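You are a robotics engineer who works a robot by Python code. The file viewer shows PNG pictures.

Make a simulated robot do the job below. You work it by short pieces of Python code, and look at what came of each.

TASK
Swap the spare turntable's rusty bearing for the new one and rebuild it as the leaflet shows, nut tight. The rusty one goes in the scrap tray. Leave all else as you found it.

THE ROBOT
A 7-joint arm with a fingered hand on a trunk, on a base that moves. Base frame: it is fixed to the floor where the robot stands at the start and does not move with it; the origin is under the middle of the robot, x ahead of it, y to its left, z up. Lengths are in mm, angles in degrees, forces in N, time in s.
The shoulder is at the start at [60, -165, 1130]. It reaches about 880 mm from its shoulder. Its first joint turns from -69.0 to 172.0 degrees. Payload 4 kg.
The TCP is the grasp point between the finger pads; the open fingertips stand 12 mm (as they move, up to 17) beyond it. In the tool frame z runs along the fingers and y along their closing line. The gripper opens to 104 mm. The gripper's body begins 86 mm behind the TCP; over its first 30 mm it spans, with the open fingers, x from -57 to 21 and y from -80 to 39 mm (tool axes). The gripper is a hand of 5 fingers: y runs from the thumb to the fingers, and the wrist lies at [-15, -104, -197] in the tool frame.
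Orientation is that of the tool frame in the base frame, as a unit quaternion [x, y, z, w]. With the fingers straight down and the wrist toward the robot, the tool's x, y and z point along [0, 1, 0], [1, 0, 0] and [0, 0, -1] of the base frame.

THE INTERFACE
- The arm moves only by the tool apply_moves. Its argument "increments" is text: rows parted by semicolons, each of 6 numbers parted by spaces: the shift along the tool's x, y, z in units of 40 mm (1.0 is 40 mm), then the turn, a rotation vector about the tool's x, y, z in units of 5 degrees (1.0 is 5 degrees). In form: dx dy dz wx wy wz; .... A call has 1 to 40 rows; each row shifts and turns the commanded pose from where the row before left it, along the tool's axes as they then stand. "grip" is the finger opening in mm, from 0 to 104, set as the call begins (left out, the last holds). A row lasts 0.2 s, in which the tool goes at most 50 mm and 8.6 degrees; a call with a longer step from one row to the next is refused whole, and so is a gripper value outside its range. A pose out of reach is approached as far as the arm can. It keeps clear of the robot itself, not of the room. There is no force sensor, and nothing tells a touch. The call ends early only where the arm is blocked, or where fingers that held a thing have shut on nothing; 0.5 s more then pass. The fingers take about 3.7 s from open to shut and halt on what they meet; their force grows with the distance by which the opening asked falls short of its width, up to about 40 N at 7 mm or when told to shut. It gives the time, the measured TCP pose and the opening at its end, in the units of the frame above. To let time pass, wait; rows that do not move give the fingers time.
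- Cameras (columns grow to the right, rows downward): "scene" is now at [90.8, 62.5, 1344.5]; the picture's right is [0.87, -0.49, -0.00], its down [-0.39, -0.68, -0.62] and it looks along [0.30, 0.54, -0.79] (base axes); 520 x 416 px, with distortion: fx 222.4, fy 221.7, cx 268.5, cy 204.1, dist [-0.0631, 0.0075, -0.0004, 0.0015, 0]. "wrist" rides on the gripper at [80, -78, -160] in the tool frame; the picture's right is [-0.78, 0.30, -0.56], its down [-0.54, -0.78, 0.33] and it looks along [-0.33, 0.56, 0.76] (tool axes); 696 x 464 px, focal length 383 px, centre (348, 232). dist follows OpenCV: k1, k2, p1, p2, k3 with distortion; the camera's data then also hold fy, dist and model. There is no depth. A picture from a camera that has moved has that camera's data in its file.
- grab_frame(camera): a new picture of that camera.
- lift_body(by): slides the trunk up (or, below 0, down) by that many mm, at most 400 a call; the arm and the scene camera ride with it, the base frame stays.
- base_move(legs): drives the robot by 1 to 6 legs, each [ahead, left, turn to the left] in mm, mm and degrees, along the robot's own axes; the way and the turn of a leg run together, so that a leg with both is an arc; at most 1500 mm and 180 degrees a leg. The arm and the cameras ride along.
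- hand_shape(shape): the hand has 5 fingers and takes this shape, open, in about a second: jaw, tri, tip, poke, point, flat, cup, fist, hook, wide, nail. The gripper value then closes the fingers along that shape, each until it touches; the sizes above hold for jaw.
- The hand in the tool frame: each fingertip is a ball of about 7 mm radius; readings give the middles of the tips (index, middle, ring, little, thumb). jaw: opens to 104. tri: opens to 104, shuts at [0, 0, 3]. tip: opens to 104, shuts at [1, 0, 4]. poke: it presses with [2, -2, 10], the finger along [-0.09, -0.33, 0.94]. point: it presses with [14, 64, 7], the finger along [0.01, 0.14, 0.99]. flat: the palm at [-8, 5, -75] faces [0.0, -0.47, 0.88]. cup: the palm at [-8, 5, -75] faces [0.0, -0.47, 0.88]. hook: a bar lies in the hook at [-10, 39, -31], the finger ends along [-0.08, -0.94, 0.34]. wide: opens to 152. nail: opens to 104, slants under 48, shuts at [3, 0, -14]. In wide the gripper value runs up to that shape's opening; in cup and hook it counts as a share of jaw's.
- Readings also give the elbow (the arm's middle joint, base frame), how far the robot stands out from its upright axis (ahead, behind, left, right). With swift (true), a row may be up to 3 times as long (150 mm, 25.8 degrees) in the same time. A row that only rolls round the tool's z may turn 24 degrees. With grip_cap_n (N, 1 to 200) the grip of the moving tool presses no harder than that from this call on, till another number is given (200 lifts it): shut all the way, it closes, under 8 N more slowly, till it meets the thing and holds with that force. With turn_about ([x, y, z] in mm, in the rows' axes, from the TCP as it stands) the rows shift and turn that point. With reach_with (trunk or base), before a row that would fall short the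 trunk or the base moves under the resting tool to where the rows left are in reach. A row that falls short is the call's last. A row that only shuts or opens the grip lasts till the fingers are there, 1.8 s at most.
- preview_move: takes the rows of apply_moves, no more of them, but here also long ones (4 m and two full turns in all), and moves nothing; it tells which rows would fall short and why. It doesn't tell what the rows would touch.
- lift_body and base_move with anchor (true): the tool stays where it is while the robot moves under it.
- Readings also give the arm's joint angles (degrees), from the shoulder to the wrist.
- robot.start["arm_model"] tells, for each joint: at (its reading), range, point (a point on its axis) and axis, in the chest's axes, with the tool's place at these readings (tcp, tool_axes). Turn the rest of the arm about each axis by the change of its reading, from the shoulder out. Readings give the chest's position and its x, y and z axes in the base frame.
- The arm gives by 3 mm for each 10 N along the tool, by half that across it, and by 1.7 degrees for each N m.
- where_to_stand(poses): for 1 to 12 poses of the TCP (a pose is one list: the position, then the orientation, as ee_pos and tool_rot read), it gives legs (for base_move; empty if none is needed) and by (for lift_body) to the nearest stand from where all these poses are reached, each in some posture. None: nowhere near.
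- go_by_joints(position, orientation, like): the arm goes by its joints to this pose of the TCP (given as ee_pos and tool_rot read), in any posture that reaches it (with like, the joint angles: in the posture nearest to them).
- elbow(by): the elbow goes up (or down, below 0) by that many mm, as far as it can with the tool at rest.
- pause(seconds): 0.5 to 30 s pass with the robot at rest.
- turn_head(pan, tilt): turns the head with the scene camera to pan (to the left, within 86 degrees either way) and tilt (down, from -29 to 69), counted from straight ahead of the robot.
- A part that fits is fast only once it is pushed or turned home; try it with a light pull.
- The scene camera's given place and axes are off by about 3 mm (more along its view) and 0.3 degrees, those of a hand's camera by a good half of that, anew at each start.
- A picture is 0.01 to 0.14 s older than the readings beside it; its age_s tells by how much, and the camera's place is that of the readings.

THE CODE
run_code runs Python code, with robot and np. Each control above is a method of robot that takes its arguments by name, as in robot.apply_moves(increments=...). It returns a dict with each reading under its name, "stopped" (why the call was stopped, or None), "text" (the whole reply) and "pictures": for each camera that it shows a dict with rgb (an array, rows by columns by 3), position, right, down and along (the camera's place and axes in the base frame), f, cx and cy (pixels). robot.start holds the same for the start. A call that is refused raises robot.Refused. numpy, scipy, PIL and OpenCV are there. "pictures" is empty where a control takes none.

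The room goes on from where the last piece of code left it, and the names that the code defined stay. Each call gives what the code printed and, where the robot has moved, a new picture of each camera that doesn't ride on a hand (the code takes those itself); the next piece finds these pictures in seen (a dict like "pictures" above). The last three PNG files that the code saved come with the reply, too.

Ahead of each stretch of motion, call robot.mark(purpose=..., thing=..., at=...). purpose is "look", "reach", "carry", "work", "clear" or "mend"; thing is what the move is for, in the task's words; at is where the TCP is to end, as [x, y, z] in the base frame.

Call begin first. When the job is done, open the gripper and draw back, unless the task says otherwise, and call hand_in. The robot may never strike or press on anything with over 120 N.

Request:
begin()

```text
The code runs in /workdir/runs/start0.
time_s: 0.0
ee_pos: [530.7, -79.5, 1092.6]
tool_rot: [0.707, 0.707, 0.001, -0.001]
opening: 103.9
shape: jaw
fingertips: [[6.0, 57.9, 2.7], [-11.8, 59.4, 4.3], [-28.3, 58.9, 0.2], [-43.7, 56.8, -19.7], [-0.9, -59.1, 1.6]]
joint angles: [81.9, 33.6, -49.3, 111.7, 58.2, -111.7, 58.3]
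elbow: [349.9, -341.7, 1102.9]
trunk travel left (down, up): [-625.0, 285.0]
robot x, y, heading: [4.1, 0.9, -0.3]
stands out: [606.0, 240.0, 240.0, 420.0]
chest position: [3.4, -2.7, 1130.3]
chest axes: [[1.0, 0.0, -0.0027], [0.0, 1.0, 0.0021], [0.0027, -0.0021, 1.0]]
head pan, tilt: [60.4, 52.0]
at 0 s; pictures: scene
```

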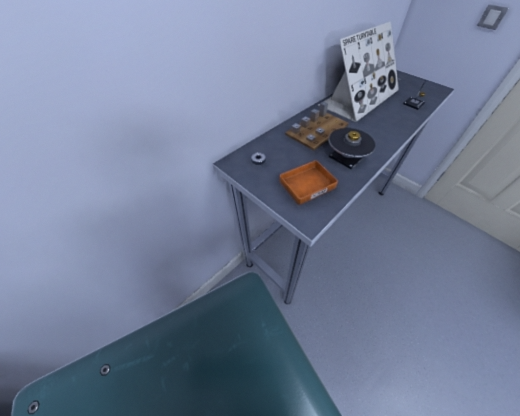

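```python
import cv2, json
from PIL import Image
s=robot.start
for k,v in s.items():
    if k!='pictures': print(k,v)
for c,p in s['pictures'].items():
    print(c,{k:v for k,v in p.items() if k!='rgb'})
def save(im,name,scale=1,crop=None):
    if isinstance(im,dict): im=im['rgb']
    im=np.asarray(im)
    if crop: im=im[crop[1]:crop[3],crop[0]:crop[2]]
    if scale!=1: im=cv2.resize(im,None,fx=scale,fy=scale,interpolation=cv2.INTER_CUBIC)
    Image.fromarray(im).save(name)
save(s['pictures']['scene'],'a.png',4,(200,0,480,260))
r=robot.grab_frame(camera='wrist')
print(r['text'])
save(r['pictures']['wrist'],'b.png',1.5)
```

```text
stopped None
text time_s: 0.0
ee_pos: [530.7, -79.5, 1092.6]
tool_rot: [0.707, 0.707, 0.001, -0.001]
opening: 103.9
shape: jaw
fingertips: [[6.0, 57.9, 2.7], [-11.8, 59.4, 4.3], [-28.3, 58.9, 0.2], [-43.7, 56.8, -19.7], [-0.9, -59.1, 1.6]]
joint angles: [81.9, 33.6, -49.3, 111.7, 58.2, -111.7, 58.3]
elbow: [349.9, -341.7, 1102.9]
trunk travel left (down, up): [-625.0, 285.0]
robot x, y, heading: [4.1, 0.9, -0.3]
stands out: [606.0, 240.0, 240.0, 420.0]
chest position: [3.4, -2.7, 1130.3]
chest axes: [[1.0, 0.0, -0.0027], [0.0, 1.0, 0.0021], [0.0027, -0.0021, 1.0]]
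head pan, tilt: [60.4, 52.0]
time_s 0.0
ee_pos [530.7, -79.5, 1092.6]
tool_rot [0.707, 0.707, 0.001, -0.001]
opening 103.9
shape jaw
fingertips [[6.0, 57.9, 2.7], [-11.8, 59.4, 4.3], [-28.3, 58.9, 0.2], [-43.7, 56.8, -19.7], [-0.9, -59.1, 1.6]]
joint angles [81.9, 33.6, -49.3, 111.7, 58.2, -111.7, 58.3]
elbow [349.9, -341.7, 1102.9]
trunk travel left (down, up) [-625.0, 285.0]
robot x, y, heading [4.1, 0.9, -0.3]
stands out [606.0, 240.0, 240.0, 420.0]
chest position [3.4, -2.7, 1130.3]
chest axes [[1.0, 0.0, -0.0027], [0.0, 1.0, 0.0021], [0.0027, -0.0021, 1.0]]
head pan, tilt [60.4, 52.0]
arm_model {'at': [81.88, 33.6, -49.28, 111.73, 58.23, -111.7, 58.3], 'range': [[-66.0, 170.0], [-23.0, 147.0], [-147.0, 147.0], [2.0, 144.0], [-164.0, 164.0], [-115.0, 115.0], [-172.0, 172.0]], 'point': [[56.9, -92.6, 0.3], [56.9, -162.6, 0.4], [141.1, -219.1, -11.2], [347.5, -338.2, -26.7], [383.4, -262.6, 35.6], [419.2, -90.2, 163.4], [452.5, -90.3, 119.6]], 'axis': [[0.0, -1.0, 0.0021], [-0.1386, -0.0021, -0.9903], [0.8249, -0.5536, -0.1143], [-0.2525, -0.5417, 0.8017], [0.1644, 0.7925, 0.5873], [0.6777, -0.5233, 0.5166], [0.6051, -0.0022, -0.7961]], 'slides': [False, False, False, False, False, False, False], 'tcp': [524.4, -75.7, -33.4], 'tool_axes': [[-0.0007, 1.0, -0.0033], [1.0, 0.0008, 0.0042], [0.0042, -0.0033, -1.0]]}
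scene {'position': array([  90.8,   62.5, 1344.5]), 'right': array([ 0.8691, -0.4946, -0.0034]), 'down': array([-0.3914, -0.6836, -0.616 ]), 'along': array([ 0.3023,  0.5368, -0.7877]), 'f': 222.4, 'cx': 268.5, 'cy': 204.1, 'fy': 221.7, 'dist': array([-0.0631,  0.0075, -0.0004,  0.0015,  0.    ]), 'model': 'radial', 'age_s': 0.037}
wrist {'position': array([ 4.5130e+02, -9.0000e-01,  1.2548e+03]), 'right': array([ 0.2992, -0.7766,  0.5544]), 'down': array([-0.7773, -0.5354, -0.3304]), 'along': array([ 0.5534, -0.332 , -0.7639]), 'f': 383.4, 'cx': 348.0, 'cy': 232.0, 'age_s': 0.024}
taken
at 0 s; pictures: a.png, b.png
```

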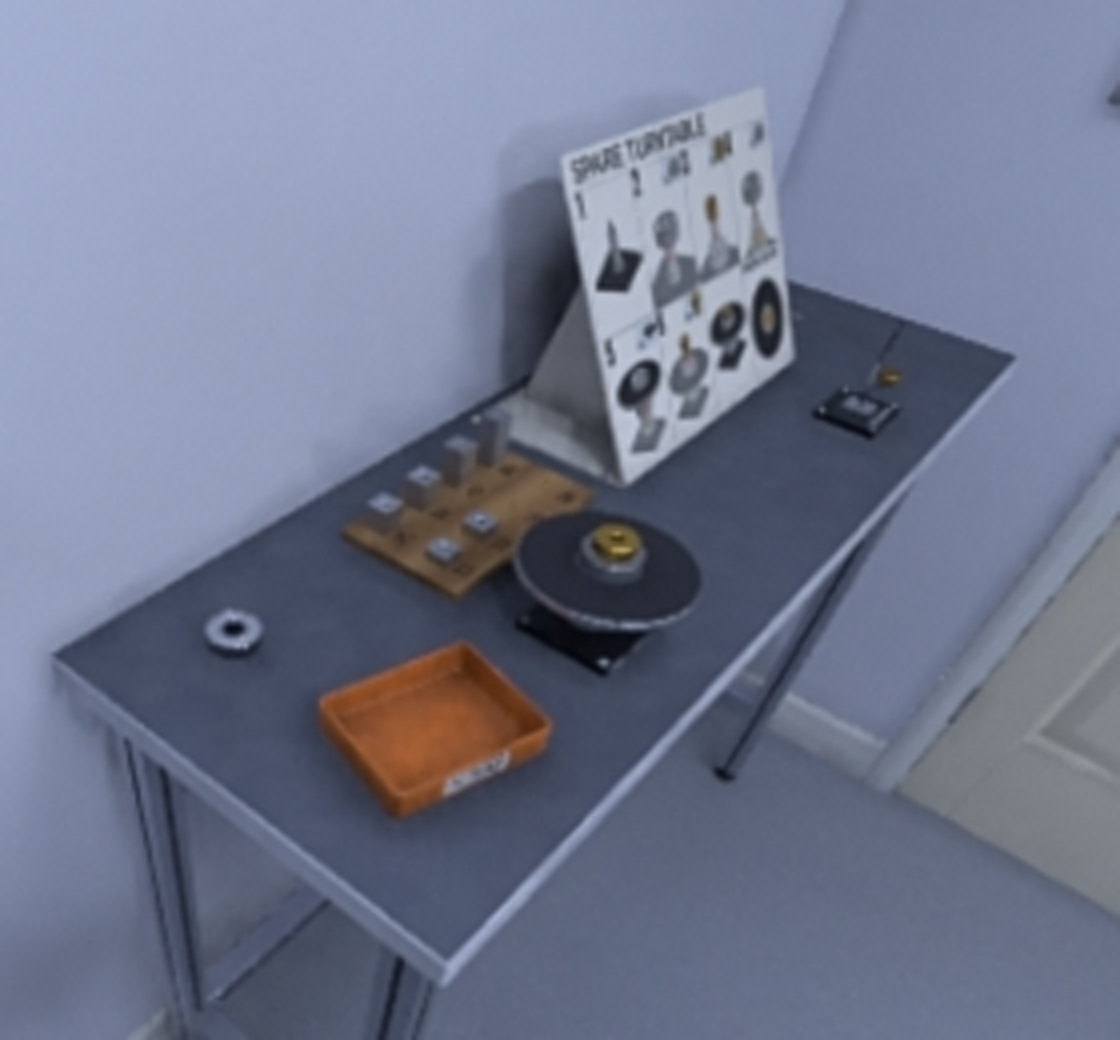

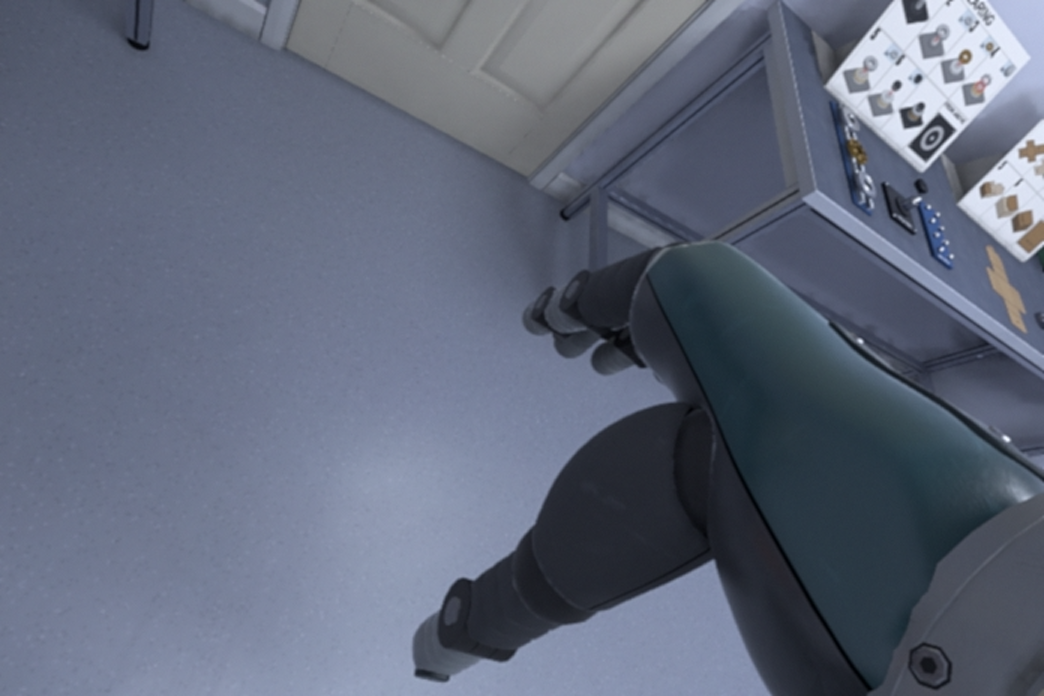

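```python
from scipy.spatial.transform import Rotation as Rot
np.set_printoptions(precision=2,suppress=True,linewidth=150)
def ray(p,u,v):
    if 'dist' in p:
        K=np.array([[p['f'],0,p['cx']],[0,p.get('fy',p['f']),p['cy']],[0,0,1]])
        x,y=cv2.undistortPointsIter(np.array([[[u,v]]],float),K,np.array(p['dist']),None,None,(3,50,1e-9))[0,0]
    else:
        x,y=(u-p['cx'])/p['f'],(v-p['cy'])/p['f']
    d=np.array(p['right'])*x+np.array(p['down'])*y+np.array(p['along'])
    return np.array(p['position'],float),d/np.linalg.norm(d)
def onz(p,u,v,z):
    o,d=ray(p,u,v); return o+d*(z-o[2])/d[2]
def proj(p,P):
    P=np.atleast_2d(np.array(P,float))-np.array(p['position'])
    c=np.stack([P@p['right'],P@p['down'],P@p['along']],1)
    x,y=c[:,0]/c[:,2],c[:,1]/c[:,2]
    if 'dist' in p:
        k1,k2,p1,p2,k3=p['dist']; r2=x*x+y*y; k=1+k1*r2+k2*r2**2+k3*r2**3
        x,y=x*k+2*p1*x*y+p2*(r2+2*x*x),y*k+p1*(r2+2*y*y)+2*p2*x*y
    return np.stack([p['cx']+p['f']*x,p['cy']+p.get('fy',p['f'])*y],1)
def tri(obs):
    A=np.zeros((3,3));b=np.zeros(3);rs=[]
    for p,u,v in obs:
        o,d=ray(p,u,v);M=np.eye(3)-np.outer(d,d);A+=M;b+=M@o;rs.append((o,M))
    X=np.linalg.solve(A,b)
    return X,[round(float(np.linalg.norm(M@(X-o))),2) for o,M in rs]
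p0=s['pictures']['scene']
def c0(u,v): return (200+(u+.5)/4-.5,(v+.5)/4-.5)
print('feet',onz(p0,288,303,0),onz(p0,249,266,0),onz(p0,381,194,0))
for z in (700,750,800,850,900):
    print(z,[onz(p0,*c0(*q),z)[:2].round() for q in [(55,655),(445,965),(1015,357),(570,630),(235,635),(435,740),(857,410)]])
```

```text
feet [345.8  294.38   0.  ] [252.61 606.31   0.  ] [1444.37  618.34    0.  ]
700 [array([242., 816.]), array([383., 300.]), array([1919.,  745.]), array([754., 570.]), array([426., 747.]), array([523., 509.]), array([1493.,  749.])]
750 [array([230., 757.]), array([360., 282.]), array([1777.,  692.]), array([702., 531.]), array([400., 694.]), array([490., 474.]), array([1384.,  695.])]
800 [array([218., 699.]), array([337., 263.]), array([1635.,  639.]), array([651., 492.]), array([374., 641.]), array([456., 439.]), array([1275.,  642.])]
850 [array([207., 641.]), array([315., 245.]), array([1494.,  586.]), array([599., 452.]), array([348., 587.]), array([423., 405.]), array([1166.,  589.])]
900 [array([195., 582.]), array([292., 226.]), array([1352.,  533.]), array([548., 413.]), array([322., 534.]), array([389., 370.]), array([1058.,  536.])]
at 0 s; pictures: none, as the robot has not moved
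```

```python
w0=r['pictures']['wrist']
for q in [(0,0),(0,463),(400,463),(350,232),(565/1.5,215/1.5),(140/1.5,45/1.5),(540/1.5,185/1.5),(280/1.5,45/1.5)]:
    print(q,onz(w0,*q,0))
for z in (750,800,850,900):
    print(z,[onz(w0,q[0]/1.5,q[1]/1.5,z).round() for q in [(815,190),(780,3),(1043,365)]])
print(tri([(p0,381,194),(w0,140/1.5,47/1.5)]))
```

```text
(0, 0) [1335.72  818.49    0.  ]
(0, 463) [291.69  42.16   0.  ]
(400, 463) [  628.9  -1074.97     0.  ]
(350, 232) [1366.36 -555.      0.  ]
(376.6666666666667, 143.33333333333334) [1918.77 -518.03    0.  ]
(93.33333333333333, 30.0) [1452.17  609.33    0.  ]
(360.0, 123.33333333333333) [1956.27 -394.04    0.  ]
(186.66666666666666, 30.0) [1727.32  421.18    0.  ]
750 [array([1639., -751.,  750.]), array([2289., -573.,  750.]), array([ 1942., -1956.,   750.])]
800 [array([1522., -677.,  800.]), array([2107., -516.,  800.]), array([ 1794., -1763.,   800.])]
850 [array([1404., -602.,  850.]), array([1925., -460.,  850.]), array([ 1647., -1569.,   850.])]
900 [array([1286., -528.,  900.]), array([1743., -403.,  900.]), array([ 1499., -1375.,   900.])]
(array([1487.03,  632.97,  -45.98]), [4.32, 4.32])
at 0 s; pictures: none, as the robot has not moved
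```

```python
from scipy.optimize import least_squares
AM=s['arm_model']; A_at=np.array(AM['at']); A_rng=np.array(AM['range']); A_pt=np.array(AM['point']); A_ax=np.array(AM['axis']); A_ax/=np.linalg.norm(A_ax,axis=1)[:,None]
def rod(a,t):
    K=np.array([[0,-a[2],a[1]],[a[2],0,-a[0]],[-a[1],a[0],0]]);return np.eye(3)+np.sin(t)*K+(1-np.cos(t))*K@K
def fk(q):
    R=np.eye(3);t=np.zeros(3);pts=[]
    for i in range(7):
        pts.append(R@A_pt[i]+t)
        Ri=rod(A_ax[i],np.radians(q[i]-A_at[i])); ti=A_pt[i]-Ri@A_pt[i]
        t=R@ti+t;R=R@Ri
    return R@np.array(AM['tcp'])+t,R@np.array(AM['tool_axes']).T,np.array(pts)
R0=np.array([[0,1,0],[1,0,0],[0,0,-1.]]).T
def Rz(a): return Rot.from_euler('z',a,degrees=True).as_matrix()
def ik(P,R,q0):
    def f(q):
        p,r_,_=fk(q); return np.r_[(p-P),Rot.from_matrix(r_@R.T).as_rotvec()*300,(q-q0)*0.003]
    z=least_squares(f,np.clip(q0,A_rng[:,0]+3.1,A_rng[:,1]-3.1),bounds=(A_rng[:,0]+3,A_rng[:,1]-3),max_nfev=40)
    return z.x,np.linalg.norm(z.fun[:6])
import time;t=time.time()
for dz in (-250,-350,-450):
  for x in (380,460,540):
    out=[]
    for y in (100,-50,-200):
        P=np.array([x,y,dz]);q,e=ik(P,R0,A_at);lim=[]
        for sg in (-1,1):
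            qq=q;a=0
            while abs(a)<200:
                q2,e=ik(P,Rz(a+sg*15)@R0,qq)
                if e>2:break
                qq=q2;a+=sg*15
            lim.append(a)
        out.append((y,lim))
    print(dz,x,out)
print(time.time()-t)
```

```text
-250 380 [(100, [-75, 210]), (-50, [-60, 0]), (-200, [0, 0])]
-250 460 [(100, [-90, 210]), (-50, [-75, 210]), (-200, [-90, 210])]
-250 540 [(100, [-105, 195]), (-50, [-120, 210]), (-200, [-120, 195])]
-350 380 [(100, [-60, 210]), (-50, [-60, 210]), (-200, [-75, 210])]
-350 460 [(100, [-75, 210]), (-50, [-75, 210]), (-200, [-105, 210])]
-350 540 [(100, [-105, 165]), (-50, [-105, 210]), (-200, [-120, 195])]
-450 380 [(100, [-60, 210]), (-50, [-90, 210]), (-200, [-90, 210])]
-450 460 [(100, [-60, 210]), (-50, [-90, 210]), (-200, [-105, 210])]
-450 540 [(100, [-90, 135]), (-50, [-120, 195]), (-200, [-135, 180])]
17.41405987739563
at 0 s; pictures: none, as the robot has not moved
```

```python
robot.mark(purpose='reach',thing='spare turntable',at=[550,507,1092])
r=robot.base_move(legs=[[656,-165,0],[0,0,106.4],[130,0,0]])
print(r['text'])
r=robot.turn_head(pan=-15,tilt=45)
print(r['text'])
p1=r['pictures']['scene']
w1=robot.grab_frame(camera='wrist')['pictures']['wrist']
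save(p1,'a.png',2.5);save(w1,'b.png',2)
```

```text
time_s: 10.4
ee_pos: [565.6, 501.7, 1093.6]
tool_rot: [-0.129, 0.992, -0.002, 0.0]
opening: 103.9
shape: jaw
fingertips: [[6.0, 57.9, 2.7], [-11.8, 59.4, 4.3], [-28.3, 58.9, 0.2], [-43.7, 56.8, -19.7], [-0.9, -59.1, 1.6]]
joint angles: [81.8, 33.6, -49.3, 111.6, 58.3, -111.7, 58.3]
elbow: [863.5, 398.0, 1099.6]
trunk travel left (down, up): [-625.0, 285.0]
robot x, y, heading: [624.6, -34.9, 104.6]
stands out: [607.0, 240.0, 240.0, 420.0]
chest position: [624.8, -29.4, 1130.8]
chest axes: [[-0.2554, 0.9668, -0.003], [-0.9668, -0.2554, 0.0021], [0.0013, 0.0034, 1.0]]
head pan, tilt: [60.4, 52.0]
time_s: 12.3
ee_pos: [565.6, 501.5, 1093.9]
tool_rot: [-0.129, 0.992, -0.001, -0.001]
opening: 103.9
shape: jaw
fingertips: [[6.0, 57.9, 2.7], [-11.8, 59.4, 4.3], [-28.3, 58.9, 0.2], [-43.7, 56.8, -19.7], [-0.9, -59.1, 1.6]]
joint angles: [81.9, 33.6, -49.3, 111.7, 58.3, -111.7, 58.3]
elbow: [863.5, 398.0, 1099.6]
trunk travel left (down, up): [-625.0, 285.0]
robot x, y, heading: [624.5, -34.5, 104.6]
stands out: [606.0, 240.0, 240.0, 420.0]
chest position: [624.9, -29.2, 1130.8]
chest axes: [[-0.2553, 0.9668, -0.0027], [-0.9668, -0.2553, 0.0022], [0.0014, 0.0032, 1.0]]
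head pan, tilt: [-14.9, 45.0]
Traceback (most recent call last):
  File "code5", line 7, in <module>
    p1=r['pictures']['scene']
       ~~~~~~~~~~~~~^^^^^^^^^
KeyError: 'scene'
at 12 s; pictures: scene
```

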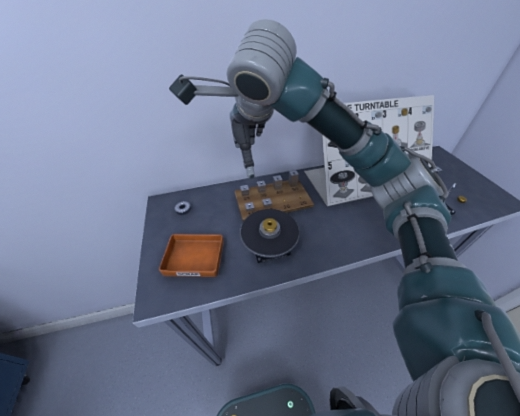

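```python
def grab(c,n=1):
    ps=[robot.grab_frame(camera=c)['pictures'][c] for _ in range(n)]
    p=dict(ps[-1]); p['rgb']=np.mean([q['rgb'].astype(float) for q in ps],0).round().astype(np.uint8); return p
p1=grab('scene',4);w1=grab('wrist',4)
save(p1,'a.png',4,(130,80,450,330));save(w1,'b.png',2)
```

```text
at 12 s; pictures: a.png, b.png
```

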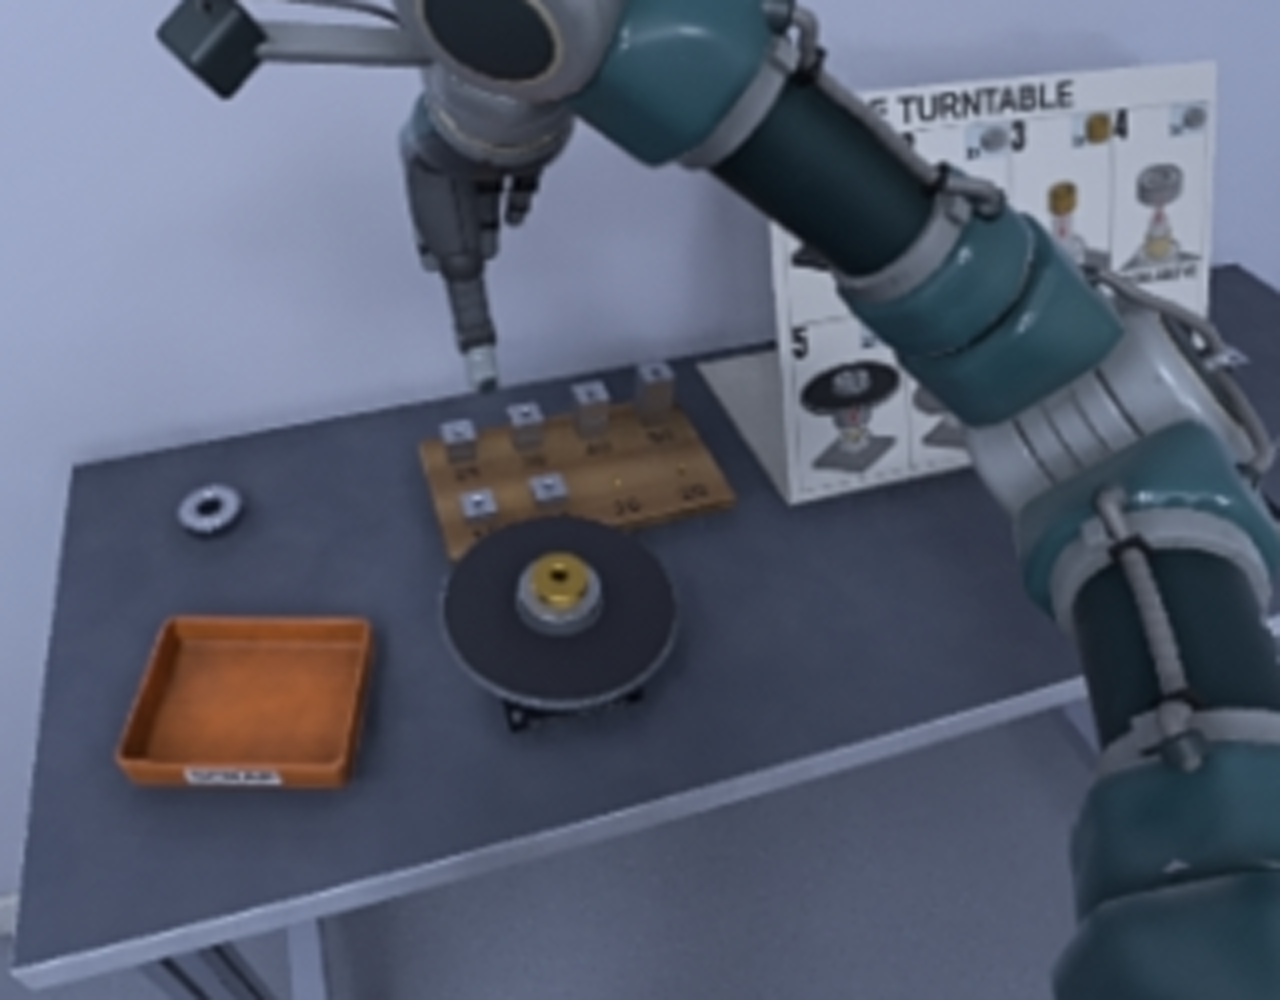

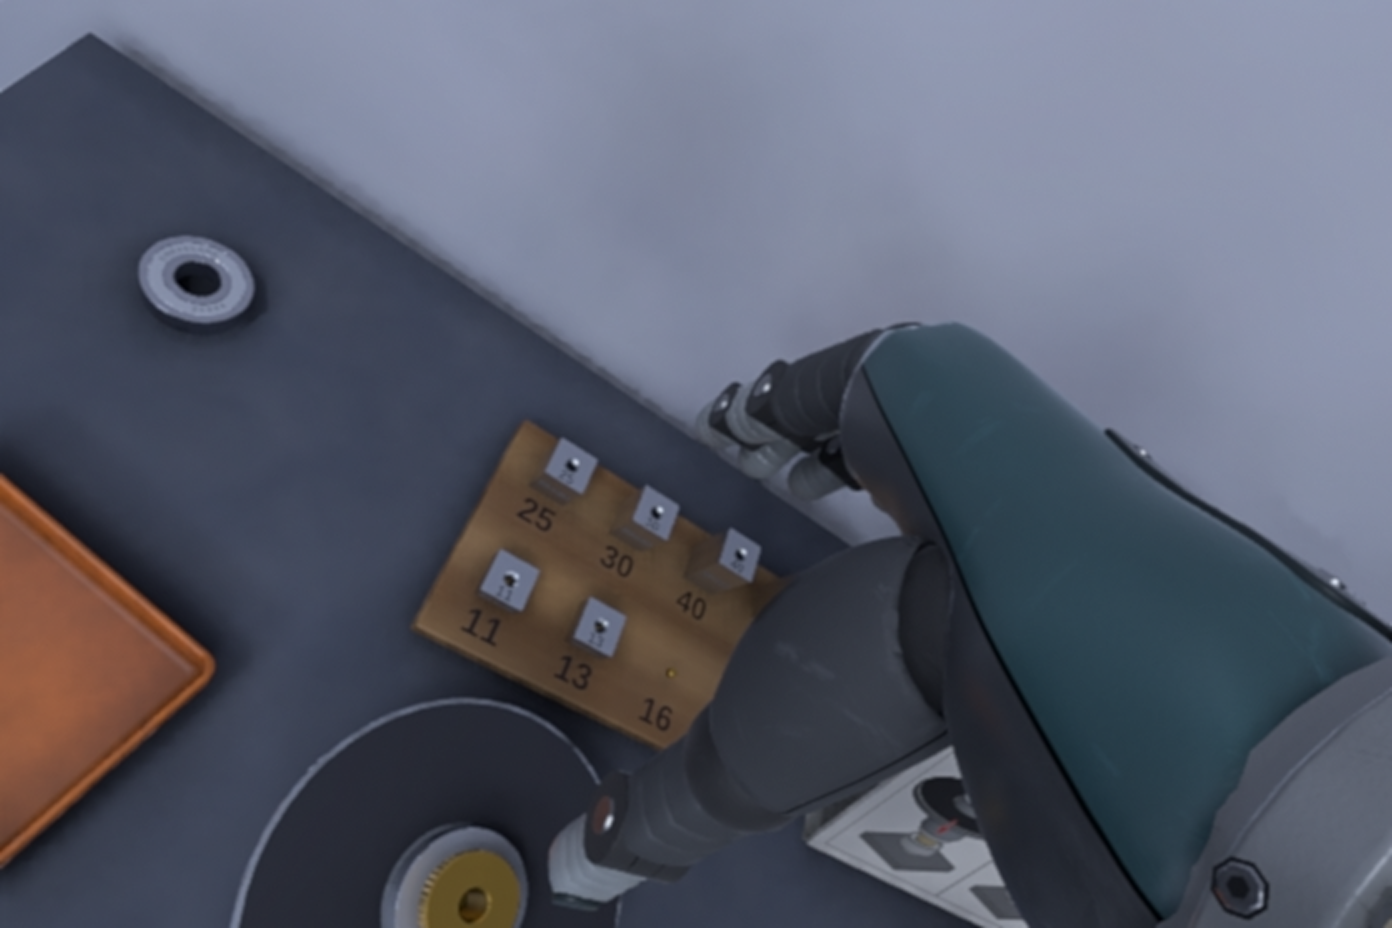

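```python
def un(u,v,sc,ox=0,oy=0): return (ox+(u+.5)/sc-.5,oy+(v+.5)/sc-.5)
c1=lambda u,v:un(u,v,4,130,80); cw=lambda u,v:un(u,v,2)
for nm,a,b,c in [('bearing',(210,507),(197,279),(234,629)),('tabcorner',(75,466),(90,34),(55,655)),('nut',(559,575),(475,903),(617,538)),('board',(420,443),(526,421),(343,530)),('tray',(370,620),(213,665),(465,645)),('leaf',(790,502),(806,843),(627,485))]:
    print(nm,tri([(p1,*c1(*a)),(w1,*cw(*b))]),tri([(p1,*c1(*a)),(w1,*cw(*b)),(p0,*c0(*c))]))
print('leaf TR',tri([(p1,*c1(1215,62)),(p0,*c0(762,88))]))
print('leaf BR',onz(p0,*c0(795,360),850))
```

```text
bearing (array([347.85, 573.96, 870.88]), [0.27, 0.27]) (array([344.29, 578.67, 864.33]), [1.37, 1.75, 1.02])
tabcorner (array([212.62, 633.8 , 859.08]), [0.52, 0.52]) (array([206.84, 639.38, 851.69]), [1.84, 1.24, 0.71])
nut (array([615.62, 442.88, 946.9 ]), [0.65, 0.65]) (array([615.58, 445.78, 941.47]), [1.02, 3.19, 2.61])
board (array([501.56, 653.49, 865.26]), [0.44, 0.44]) (array([500.74, 657.71, 860.65]), [0.7, 1.45, 0.81])
tray (array([490.12, 455.06, 885.51]), [1.14, 1.14]) (array([488.29, 458.3 , 877.33]), [2.88, 2.54, 1.85])
leaf (array([795.82, 585.37, 864.51]), [1.21, 1.21]) (array([798.31, 589.96, 857.83]), [1.23, 3.36, 2.4])
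leaf TR (array([1157.91,  851.09, 1110.52]), [0.38, 0.38])
leaf BR [1205.64  711.31  850.  ]
at 12 s; pictures: none, as the robot has not moved
```

```python
HEAD=104.6
def RY(a): return Rz(HEAD+a)@R0
S={}
def upd(r):
    S['r']=r;S['P']=np.array(r['ee_pos'],float);S['R']=Rot.from_quat(r['tool_rot']).as_matrix();return r
def yaw_of(R): return (np.degrees(np.arctan2(R[1,1],R[0,1]))-HEAD+140)%360-140
def show(r=None):
    r=r or S['r'];R=Rot.from_quat(r['tool_rot']).as_matrix()
    print('t',r['time_s'],'pos',r['ee_pos'],'yaw %.1f'%yaw_of(R),'z',R[:,2].round(3).tolist(),'open',r['opening'],'q',r['joint angles'],'stopped',r['stopped'])
def rows_for(P,R,ways):
    rows=[]
    for w in ways:
        P1,R1=np.array(w[0],float),w[1]; step=w[2] if len(w)>2 else 30; ast=w[3] if len(w)>3 else 8
        rv=Rot.from_matrix(R.T@R1).as_rotvec()
        n=max(1,int(np.ceil(max(np.linalg.norm(P1-P)/step,np.degrees(np.linalg.norm(rv))/ast)-1e-6)))
        d=(P1-P)/n
        for i in range(n):
            rows.append(np.r_[R.T@d/40,np.degrees(rv/n)/5]); R=R@Rot.from_rotvec(rv/n).as_matrix()
        P=P1
    return '; '.join(' '.join('%.4f'%x for x in row) for row in rows),P,R
robot.mark(purpose='reach',thing='nut',at=[616,443,1060])
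upd(robot.lift_body(by=110,anchor=True));show()
upd(robot.hand_shape(shape='tri'));print(S['r']['text'])
rows,_,_=rows_for(S['P'],S['R'],[([616,443,1060],RY(-60),100,30),([616,443,945],RY(-60),100,30),([616,443,945],RY(60),100,20),([616,443,945],RY(180),100,20)])
print(robot.preview_move(increments=rows)['text'])
```

```text
t 14.6 pos [565.3, 502.8, 1092.3] yaw 0.2 z [-0.002, -0.002, -1.0] open 103.9 q [69.2, 38.2, -54.9, 118.0, 48.8, -101.8, 61.2] stopped None
time_s: 15.4
ee_pos: [565.8, 501.2, 1093.4]
tool_rot: [-0.129, 0.992, -0.001, -0.001]
opening: 102.1
shape: tri
fingertips: [[8.2, 57.8, 2.8], [-9.3, 58.2, 4.0], [-25.0, -6.4, -53.0], [-35.7, -9.0, -56.1], [-0.9, -59.1, 1.6]]
joint angles: [69.3, 38.2, -54.8, 118.0, 48.9, -101.9, 61.2]
elbow: [891.1, 370.2, 1149.9]
trunk travel left (down, up): [-735.0, 175.0]
robot x, y, heading: [624.5, -34.5, 104.6]
stands out: [607.0, 240.0, 240.0, 442.0]
chest position: [626.1, -28.6, 1238.1]
chest axes: [[-0.2553, 0.9668, -0.0026], [-0.9668, -0.2553, 0.0023], [0.0016, 0.0031, 1.0]]
head pan, tilt: [-14.9, 45.0]
every row is in reach
fingertips at the last pose, as now bent (base frame): [[638.0, 387.0, 943.0], [621.0, 382.0, 942.0], [589.0, 442.0, 999.0], [578.0, 441.0, 1002.0], [600.0, 499.0, 944.0]]
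at 15 s; pictures: scene
```

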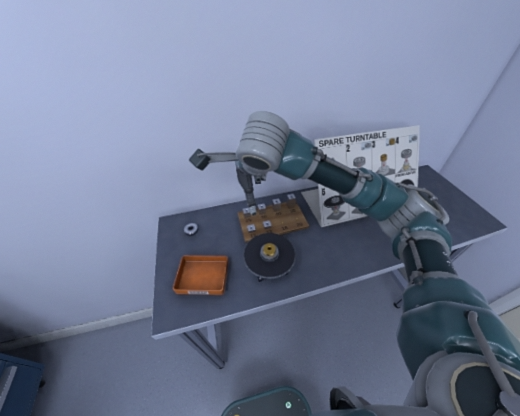

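```python
w2=grab('wrist',2);p2=grab('scene',4)
CAMP=S['R'].T@(w2['position']-S['P']);CAMR=S['R'].T@np.stack([w2['right'],w2['down'],w2['along']],1)
print(CAMP,CAMR)
def wcam(P,R):
    M=R@CAMR;return dict(position=np.array(P)+R@CAMP,right=M[:,0],down=M[:,1],along=M[:,2],f=383.4,cx=348,cy=232)
leaf=[[796,586,858],[1190,700,858],[1158,851,1110],[760,735,1110],[616,443,946]]
for a in (-45,-60,-75):
  for z in (1060,1010):
    print(a,z,proj(wcam([616,443,z],RY(a)),leaf).round().tolist())
```

```text
[  81.15  -76.14 -161.09] [[-0.78 -0.54 -0.33]
 [ 0.3  -0.78  0.56]
 [-0.56  0.33  0.76]]
-45 1060 [[356.0, 219.0], [510.0, 183.0], [615.0, 21.0], [467.0, -53.0], [254.0, 337.0]]
-45 1010 [[381.0, 204.0], [533.0, 171.0], [653.0, -5.0], [520.0, -113.0], [284.0, 327.0]]
-60 1060 [[324.0, 185.0], [465.0, 112.0], [549.0, -78.0], [390.0, -131.0], [254.0, 337.0]]
-60 1010 [[346.0, 167.0], [486.0, 97.0], [584.0, -113.0], [439.0, -211.0], [284.0, 327.0]]
-75 1060 [[284.0, 157.0], [410.0, 45.0], [467.0, -188.0], [288.0, -218.0], [254.0, 337.0]]
-75 1010 [[303.0, 135.0], [429.0, 25.0], [500.0, -236.0], [329.0, -333.0], [284.0, 327.0]]
at 15 s; pictures: none, as the robot has not moved
```

```python
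def go(ways,grip=None,cap=None,frm='cmd',**kw):
    if frm=='cmd' and 'CP' in S: P,R=S['CP'],S['CR']
    else: P,R=S['P'],S['R']
    rows,P1,R1=rows_for(P,R,ways)
    a=dict(increments=rows,**kw)
    if grip is not None:a['grip']=grip
    if cap is not None:a['grip_cap_n']=cap
    r=upd(robot.apply_moves(**a));S['CP'],S['CR']=P1,R1
    show();print('   err',(S['P']-P1).round(1),np.degrees(Rot.from_matrix(S['R']@R1.T).as_rotvec()).round(2))
    if r['stopped']: print(r['text'])
    return r
r=go([([616,443,1080],RY(-50))],grip=64)
print(r['text'])
w3=grab('wrist',6);save(w3,'a.png',2);save(w3,'b.png',4,(300,0,640,240))
```

```text
t 17.9 pos [615.8, 442.1, 1080.9] yaw -49.9 z [-0.003, -0.003, -1.0] open 64.1 q [98.4, 38.1, -91.5, 124.3, 70.3, -115.1, 130.2] stopped None
   err [-0.2 -0.9  0.9] [-0.18  0.18  0.12]
time_s: 17.9
ee_pos: [615.8, 442.1, 1080.9]
tool_rot: [0.303, 0.953, -0.002, -0.001]
opening: 64.1
shape: tri
fingertips: [[8.7, 39.2, 4.7], [-9.1, 38.8, 3.7], [-24.1, -7.1, -55.5], [-36.4, -8.6, -62.1], [-0.4, -40.6, 3.3]]
joint angles: [98.4, 38.1, -91.5, 124.3, 70.3, -115.1, 130.2]
elbow: [883.5, 384.8, 1276.4]
joints allow a turn about the tool's z of: [50.0, -290.0]
trunk travel left (down, up): [-735.0, 175.0]
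robot x, y, heading: [624.5, -34.5, 104.6]
stands out: [511.0, 240.0, 240.0, 425.0]
chest position: [625.3, -28.4, 1238.6]
chest axes: [[-0.2553, 0.9669, -0.0024], [-0.9669, -0.2553, 0.0022], [0.0015, 0.0029, 1.0]]
head pan, tilt: [-14.9, 45.0]
at 18 s; pictures: scene, a.png, b.png
```

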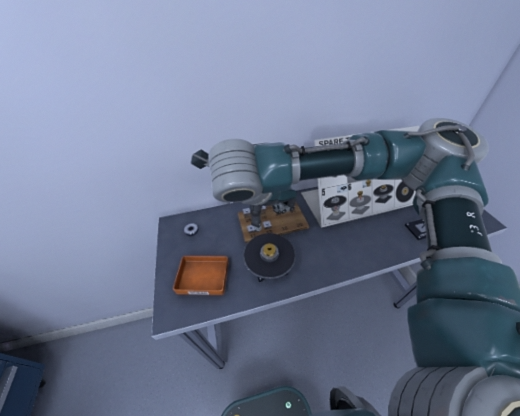

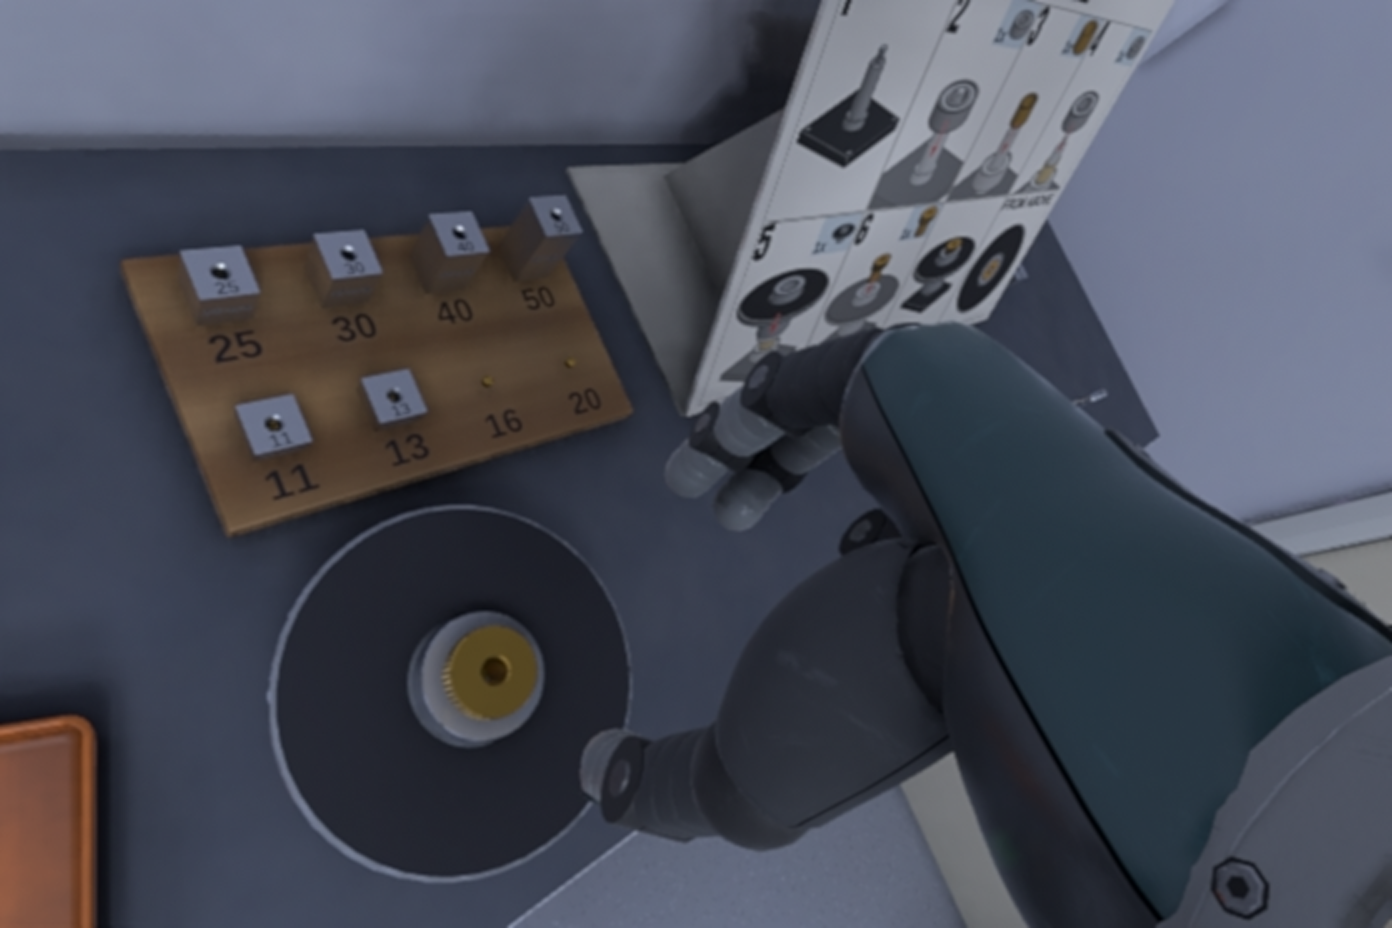

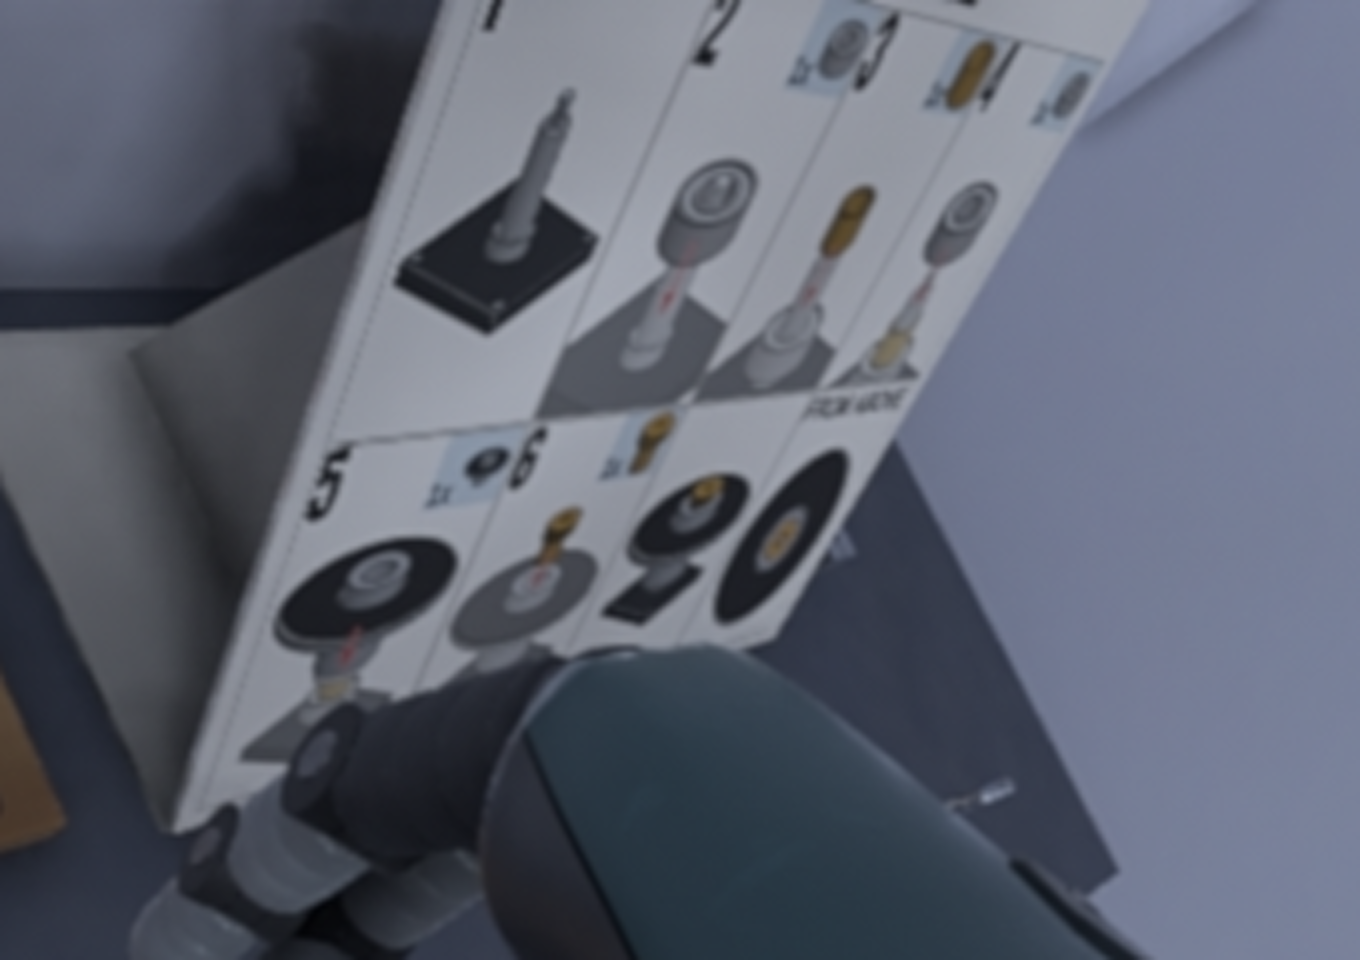

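```python
p3=grab('scene',6)
cb=lambda u,v:un(u,v,4,300,0)
BL,e=tri([(p1,*c1(790,502)),(w1,*cw(806,843)),(w3,*cb(176,832))]);print(BL,e)
BR=onz(w3,*cb(778,637),BL[2]);print(BR)
T,e=tri([(p1,*c1(1097,127)),(w3,*cb(972,73))]);print(T,e)
ex=(BR-BL)/np.linalg.norm(BR-BL);ey=(T-BL)-ex*((T-BL)@ex);ey/=np.linalg.norm(ey);print(ex,ey)
def rect(p,O,ex,ey,xr,yr,sc):
    xs=np.arange(xr[0],xr[1],1/sc);ys=np.arange(yr[1],yr[0],-1/sc);X,Y=np.meshgrid(xs,ys)
    uv=proj(p,(np.array(O)+X[...,None]*np.array(ex)+Y[...,None]*np.array(ey)).reshape(-1,3)).reshape(*X.shape,2).astype(np.float32)
    return cv2.remap(p['rgb'],uv[...,0],uv[...,1],cv2.INTER_LANCZOS4)
def enh(im,g=0.7,sh=0,sig=4):
    im=im.astype(np.float32)
    if sh: im=im+sh*(im-cv2.GaussianBlur(im,(0,0),sig))
    return (np.clip(im/np.percentile(im,99.8),0,1)**g*255).astype(np.uint8)
save(enh(rect(w3,BL,ex,ey,(-10,380),(-10,300),3.5),0.9,1.2,6),'a.png')
save(enh(rect(p3,BL,ex,ey,(-10,380),(-10,150),3.5),0.9,1.2,8),'b.png')
save(enh(w3['rgb']),'c.png',7,(125,240,325,450))
```

```text
[795.93 584.82 866.03] [2.04, 0.68, 1.73]
[1198.48  702.05  866.03]
[1037.22  783.96 1082.82] [2.32, 2.32]
[0.96 0.28 0.  ] [-0.14  0.48  0.87]
at 18 s; pictures: a.png, b.png, c.png
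```

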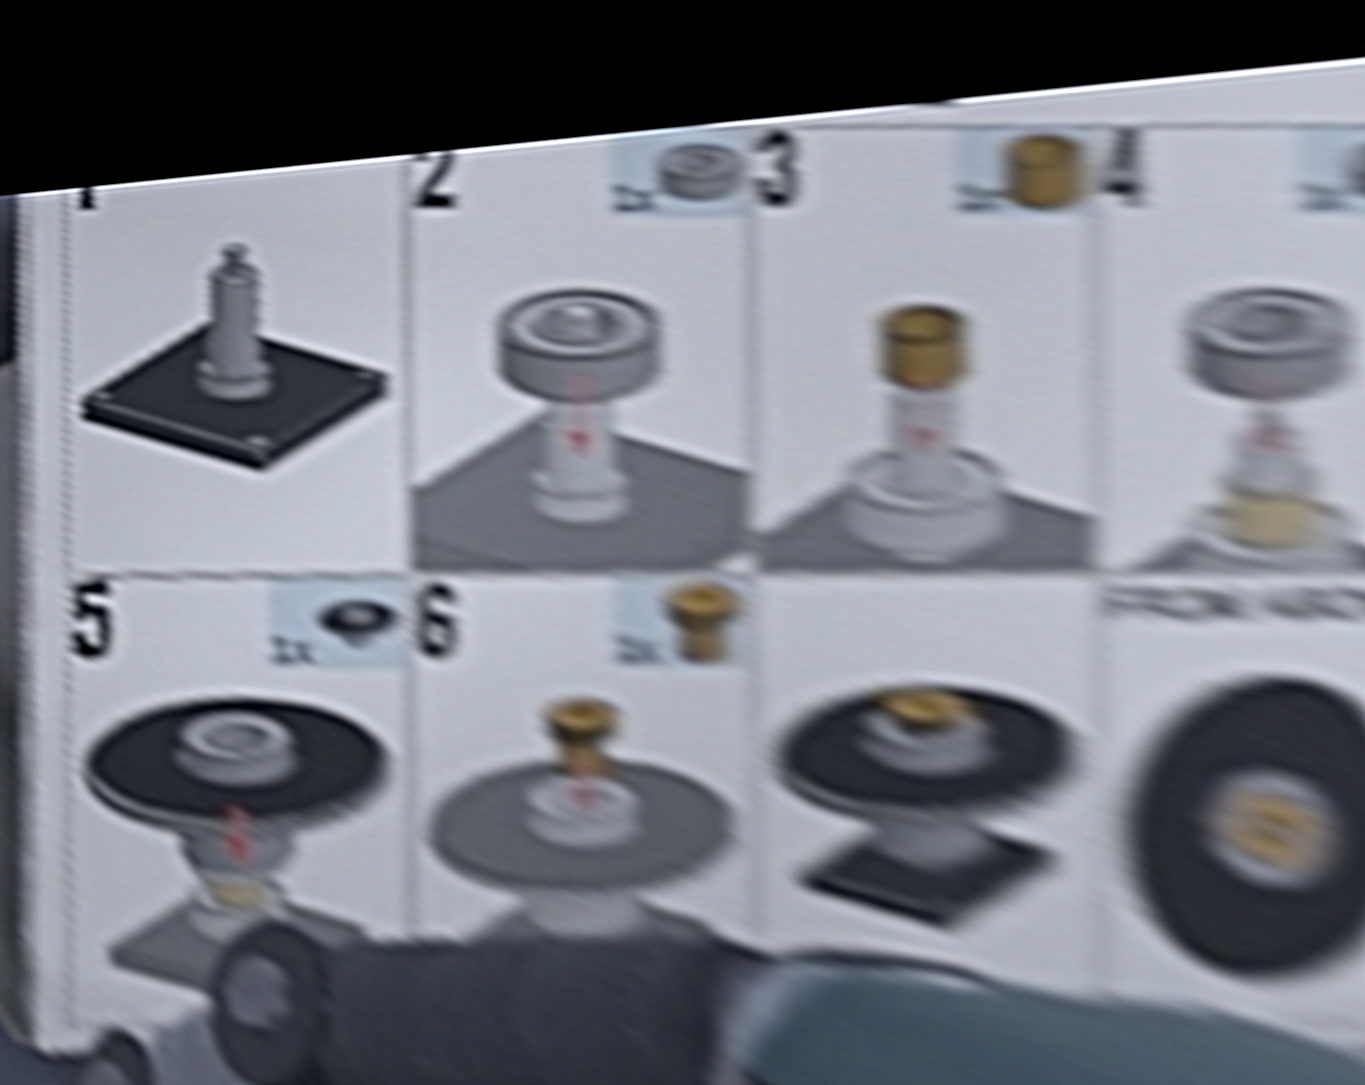

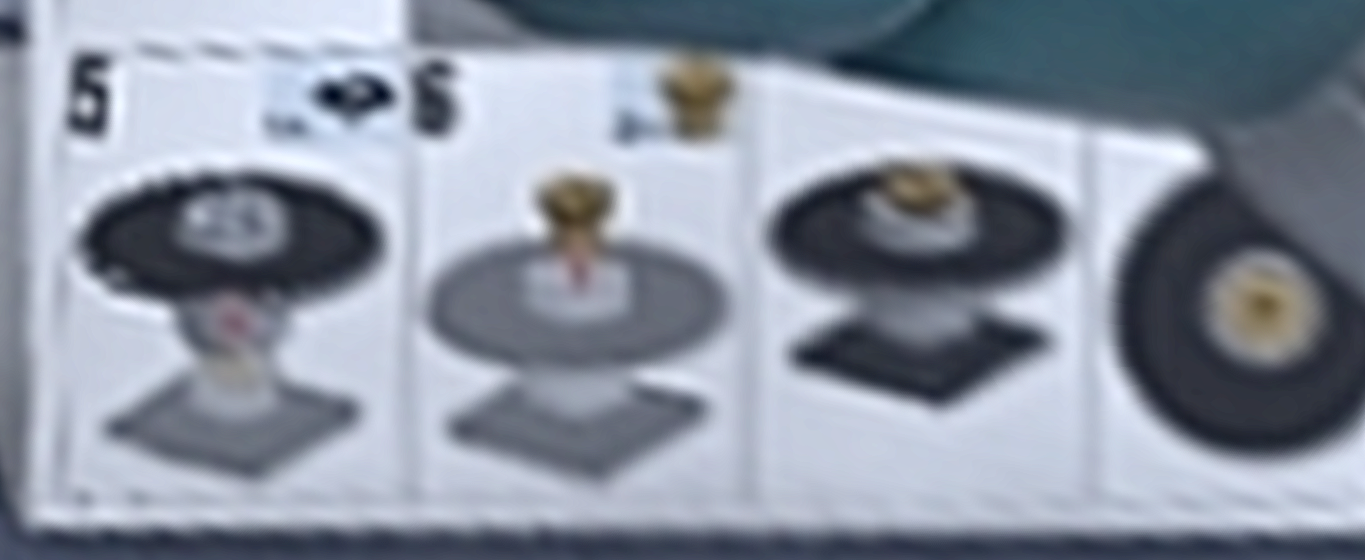

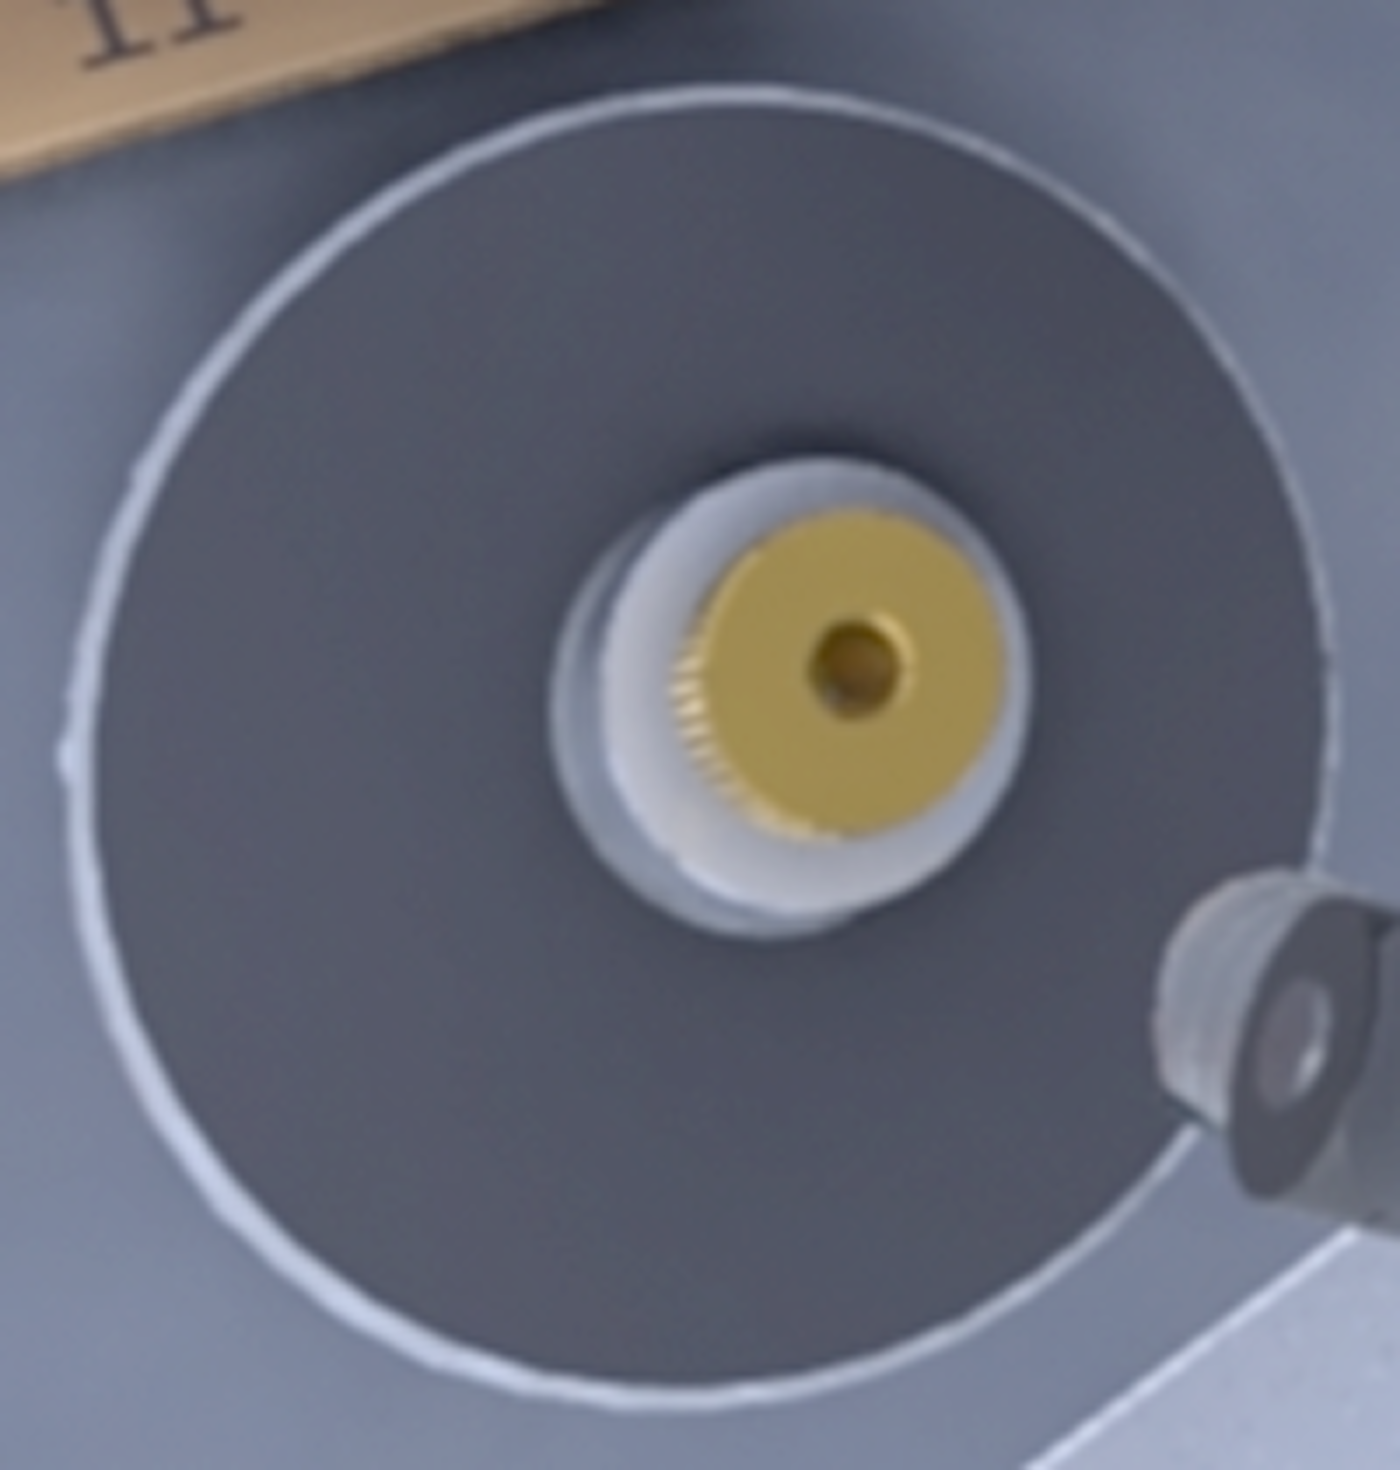

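```python
print(S['R'].T@(w3['position']-S['P']))
W={}
def wg(name,n=4):
    w=grab('wrist',n);w['P']=S['P'].copy();w['R']=S['R'].copy();w['CP']=S['CP'].copy();w['CR']=S['CR'].copy();w['tips']=np.array(S['r']['fingertips']);W[name]=w
    return w
w3=wg('w3')
print(tri([(w1,*cw(475,903)),(w3,*un(855,668,7,125,240)),(p1,*c1(559,575))]))
r=go([([616,443,985],RY(-80))],grip=56)
w4=wg('w4');print(S['R'].T@(w4['position']-S['P']),S['CR'].T@(w4['position']-S['CP']));print(r['text'])
save(enh(w4['rgb']),'a.png',2)
p4=grab('scene',4)
```

```text
[  80.26  -79.09 -160.8 ]
(array([615.59, 442.25, 947.72]), [0.88, 0.55, 0.66])
t 19.2 pos [616.6, 442.8, 984.6] yaw -80.1 z [-0.001, -0.002, -1.0] open 54.9 q [98.0, 29.1, -108.7, 112.7, 79.9, -109.2, 162.4] stopped None
   err [ 0.6 -0.2 -0.4] [-0.1   0.06 -0.1 ]
[  80.44  -77.83 -161.76] [  80.32  -76.95 -161.4 ]
time_s: 19.2
ee_pos: [616.6, 442.8, 984.6]
tool_rot: [0.541, 0.841, -0.001, 0.0]
opening: 54.9
shape: tri
fingertips: [[8.6, 35.3, 4.2], [-8.8, 34.4, 4.5], [-24.1, -7.1, -55.5], [-36.1, -9.1, -61.2], [0.1, -36.6, 3.3]]
joint angles: [98.0, 29.1, -108.7, 112.7, 79.9, -109.2, 162.4]
elbow: [834.6, 398.6, 1274.5]
joints allow a turn about the tool's z of: [10.0, -130.0]
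trunk travel left (down, up): [-735.0, 175.0]
robot x, y, heading: [624.5, -34.5, 104.6]
stands out: [491.0, 240.0, 240.0, 386.0]
chest position: [624.1, -28.7, 1236.1]
chest axes: [[-0.2554, 0.9668, -0.0028], [-0.9668, -0.2554, 0.002], [0.0012, 0.0032, 1.0]]
head pan, tilt: [-14.9, 45.0]
at 19 s; pictures: scene, a.png
```

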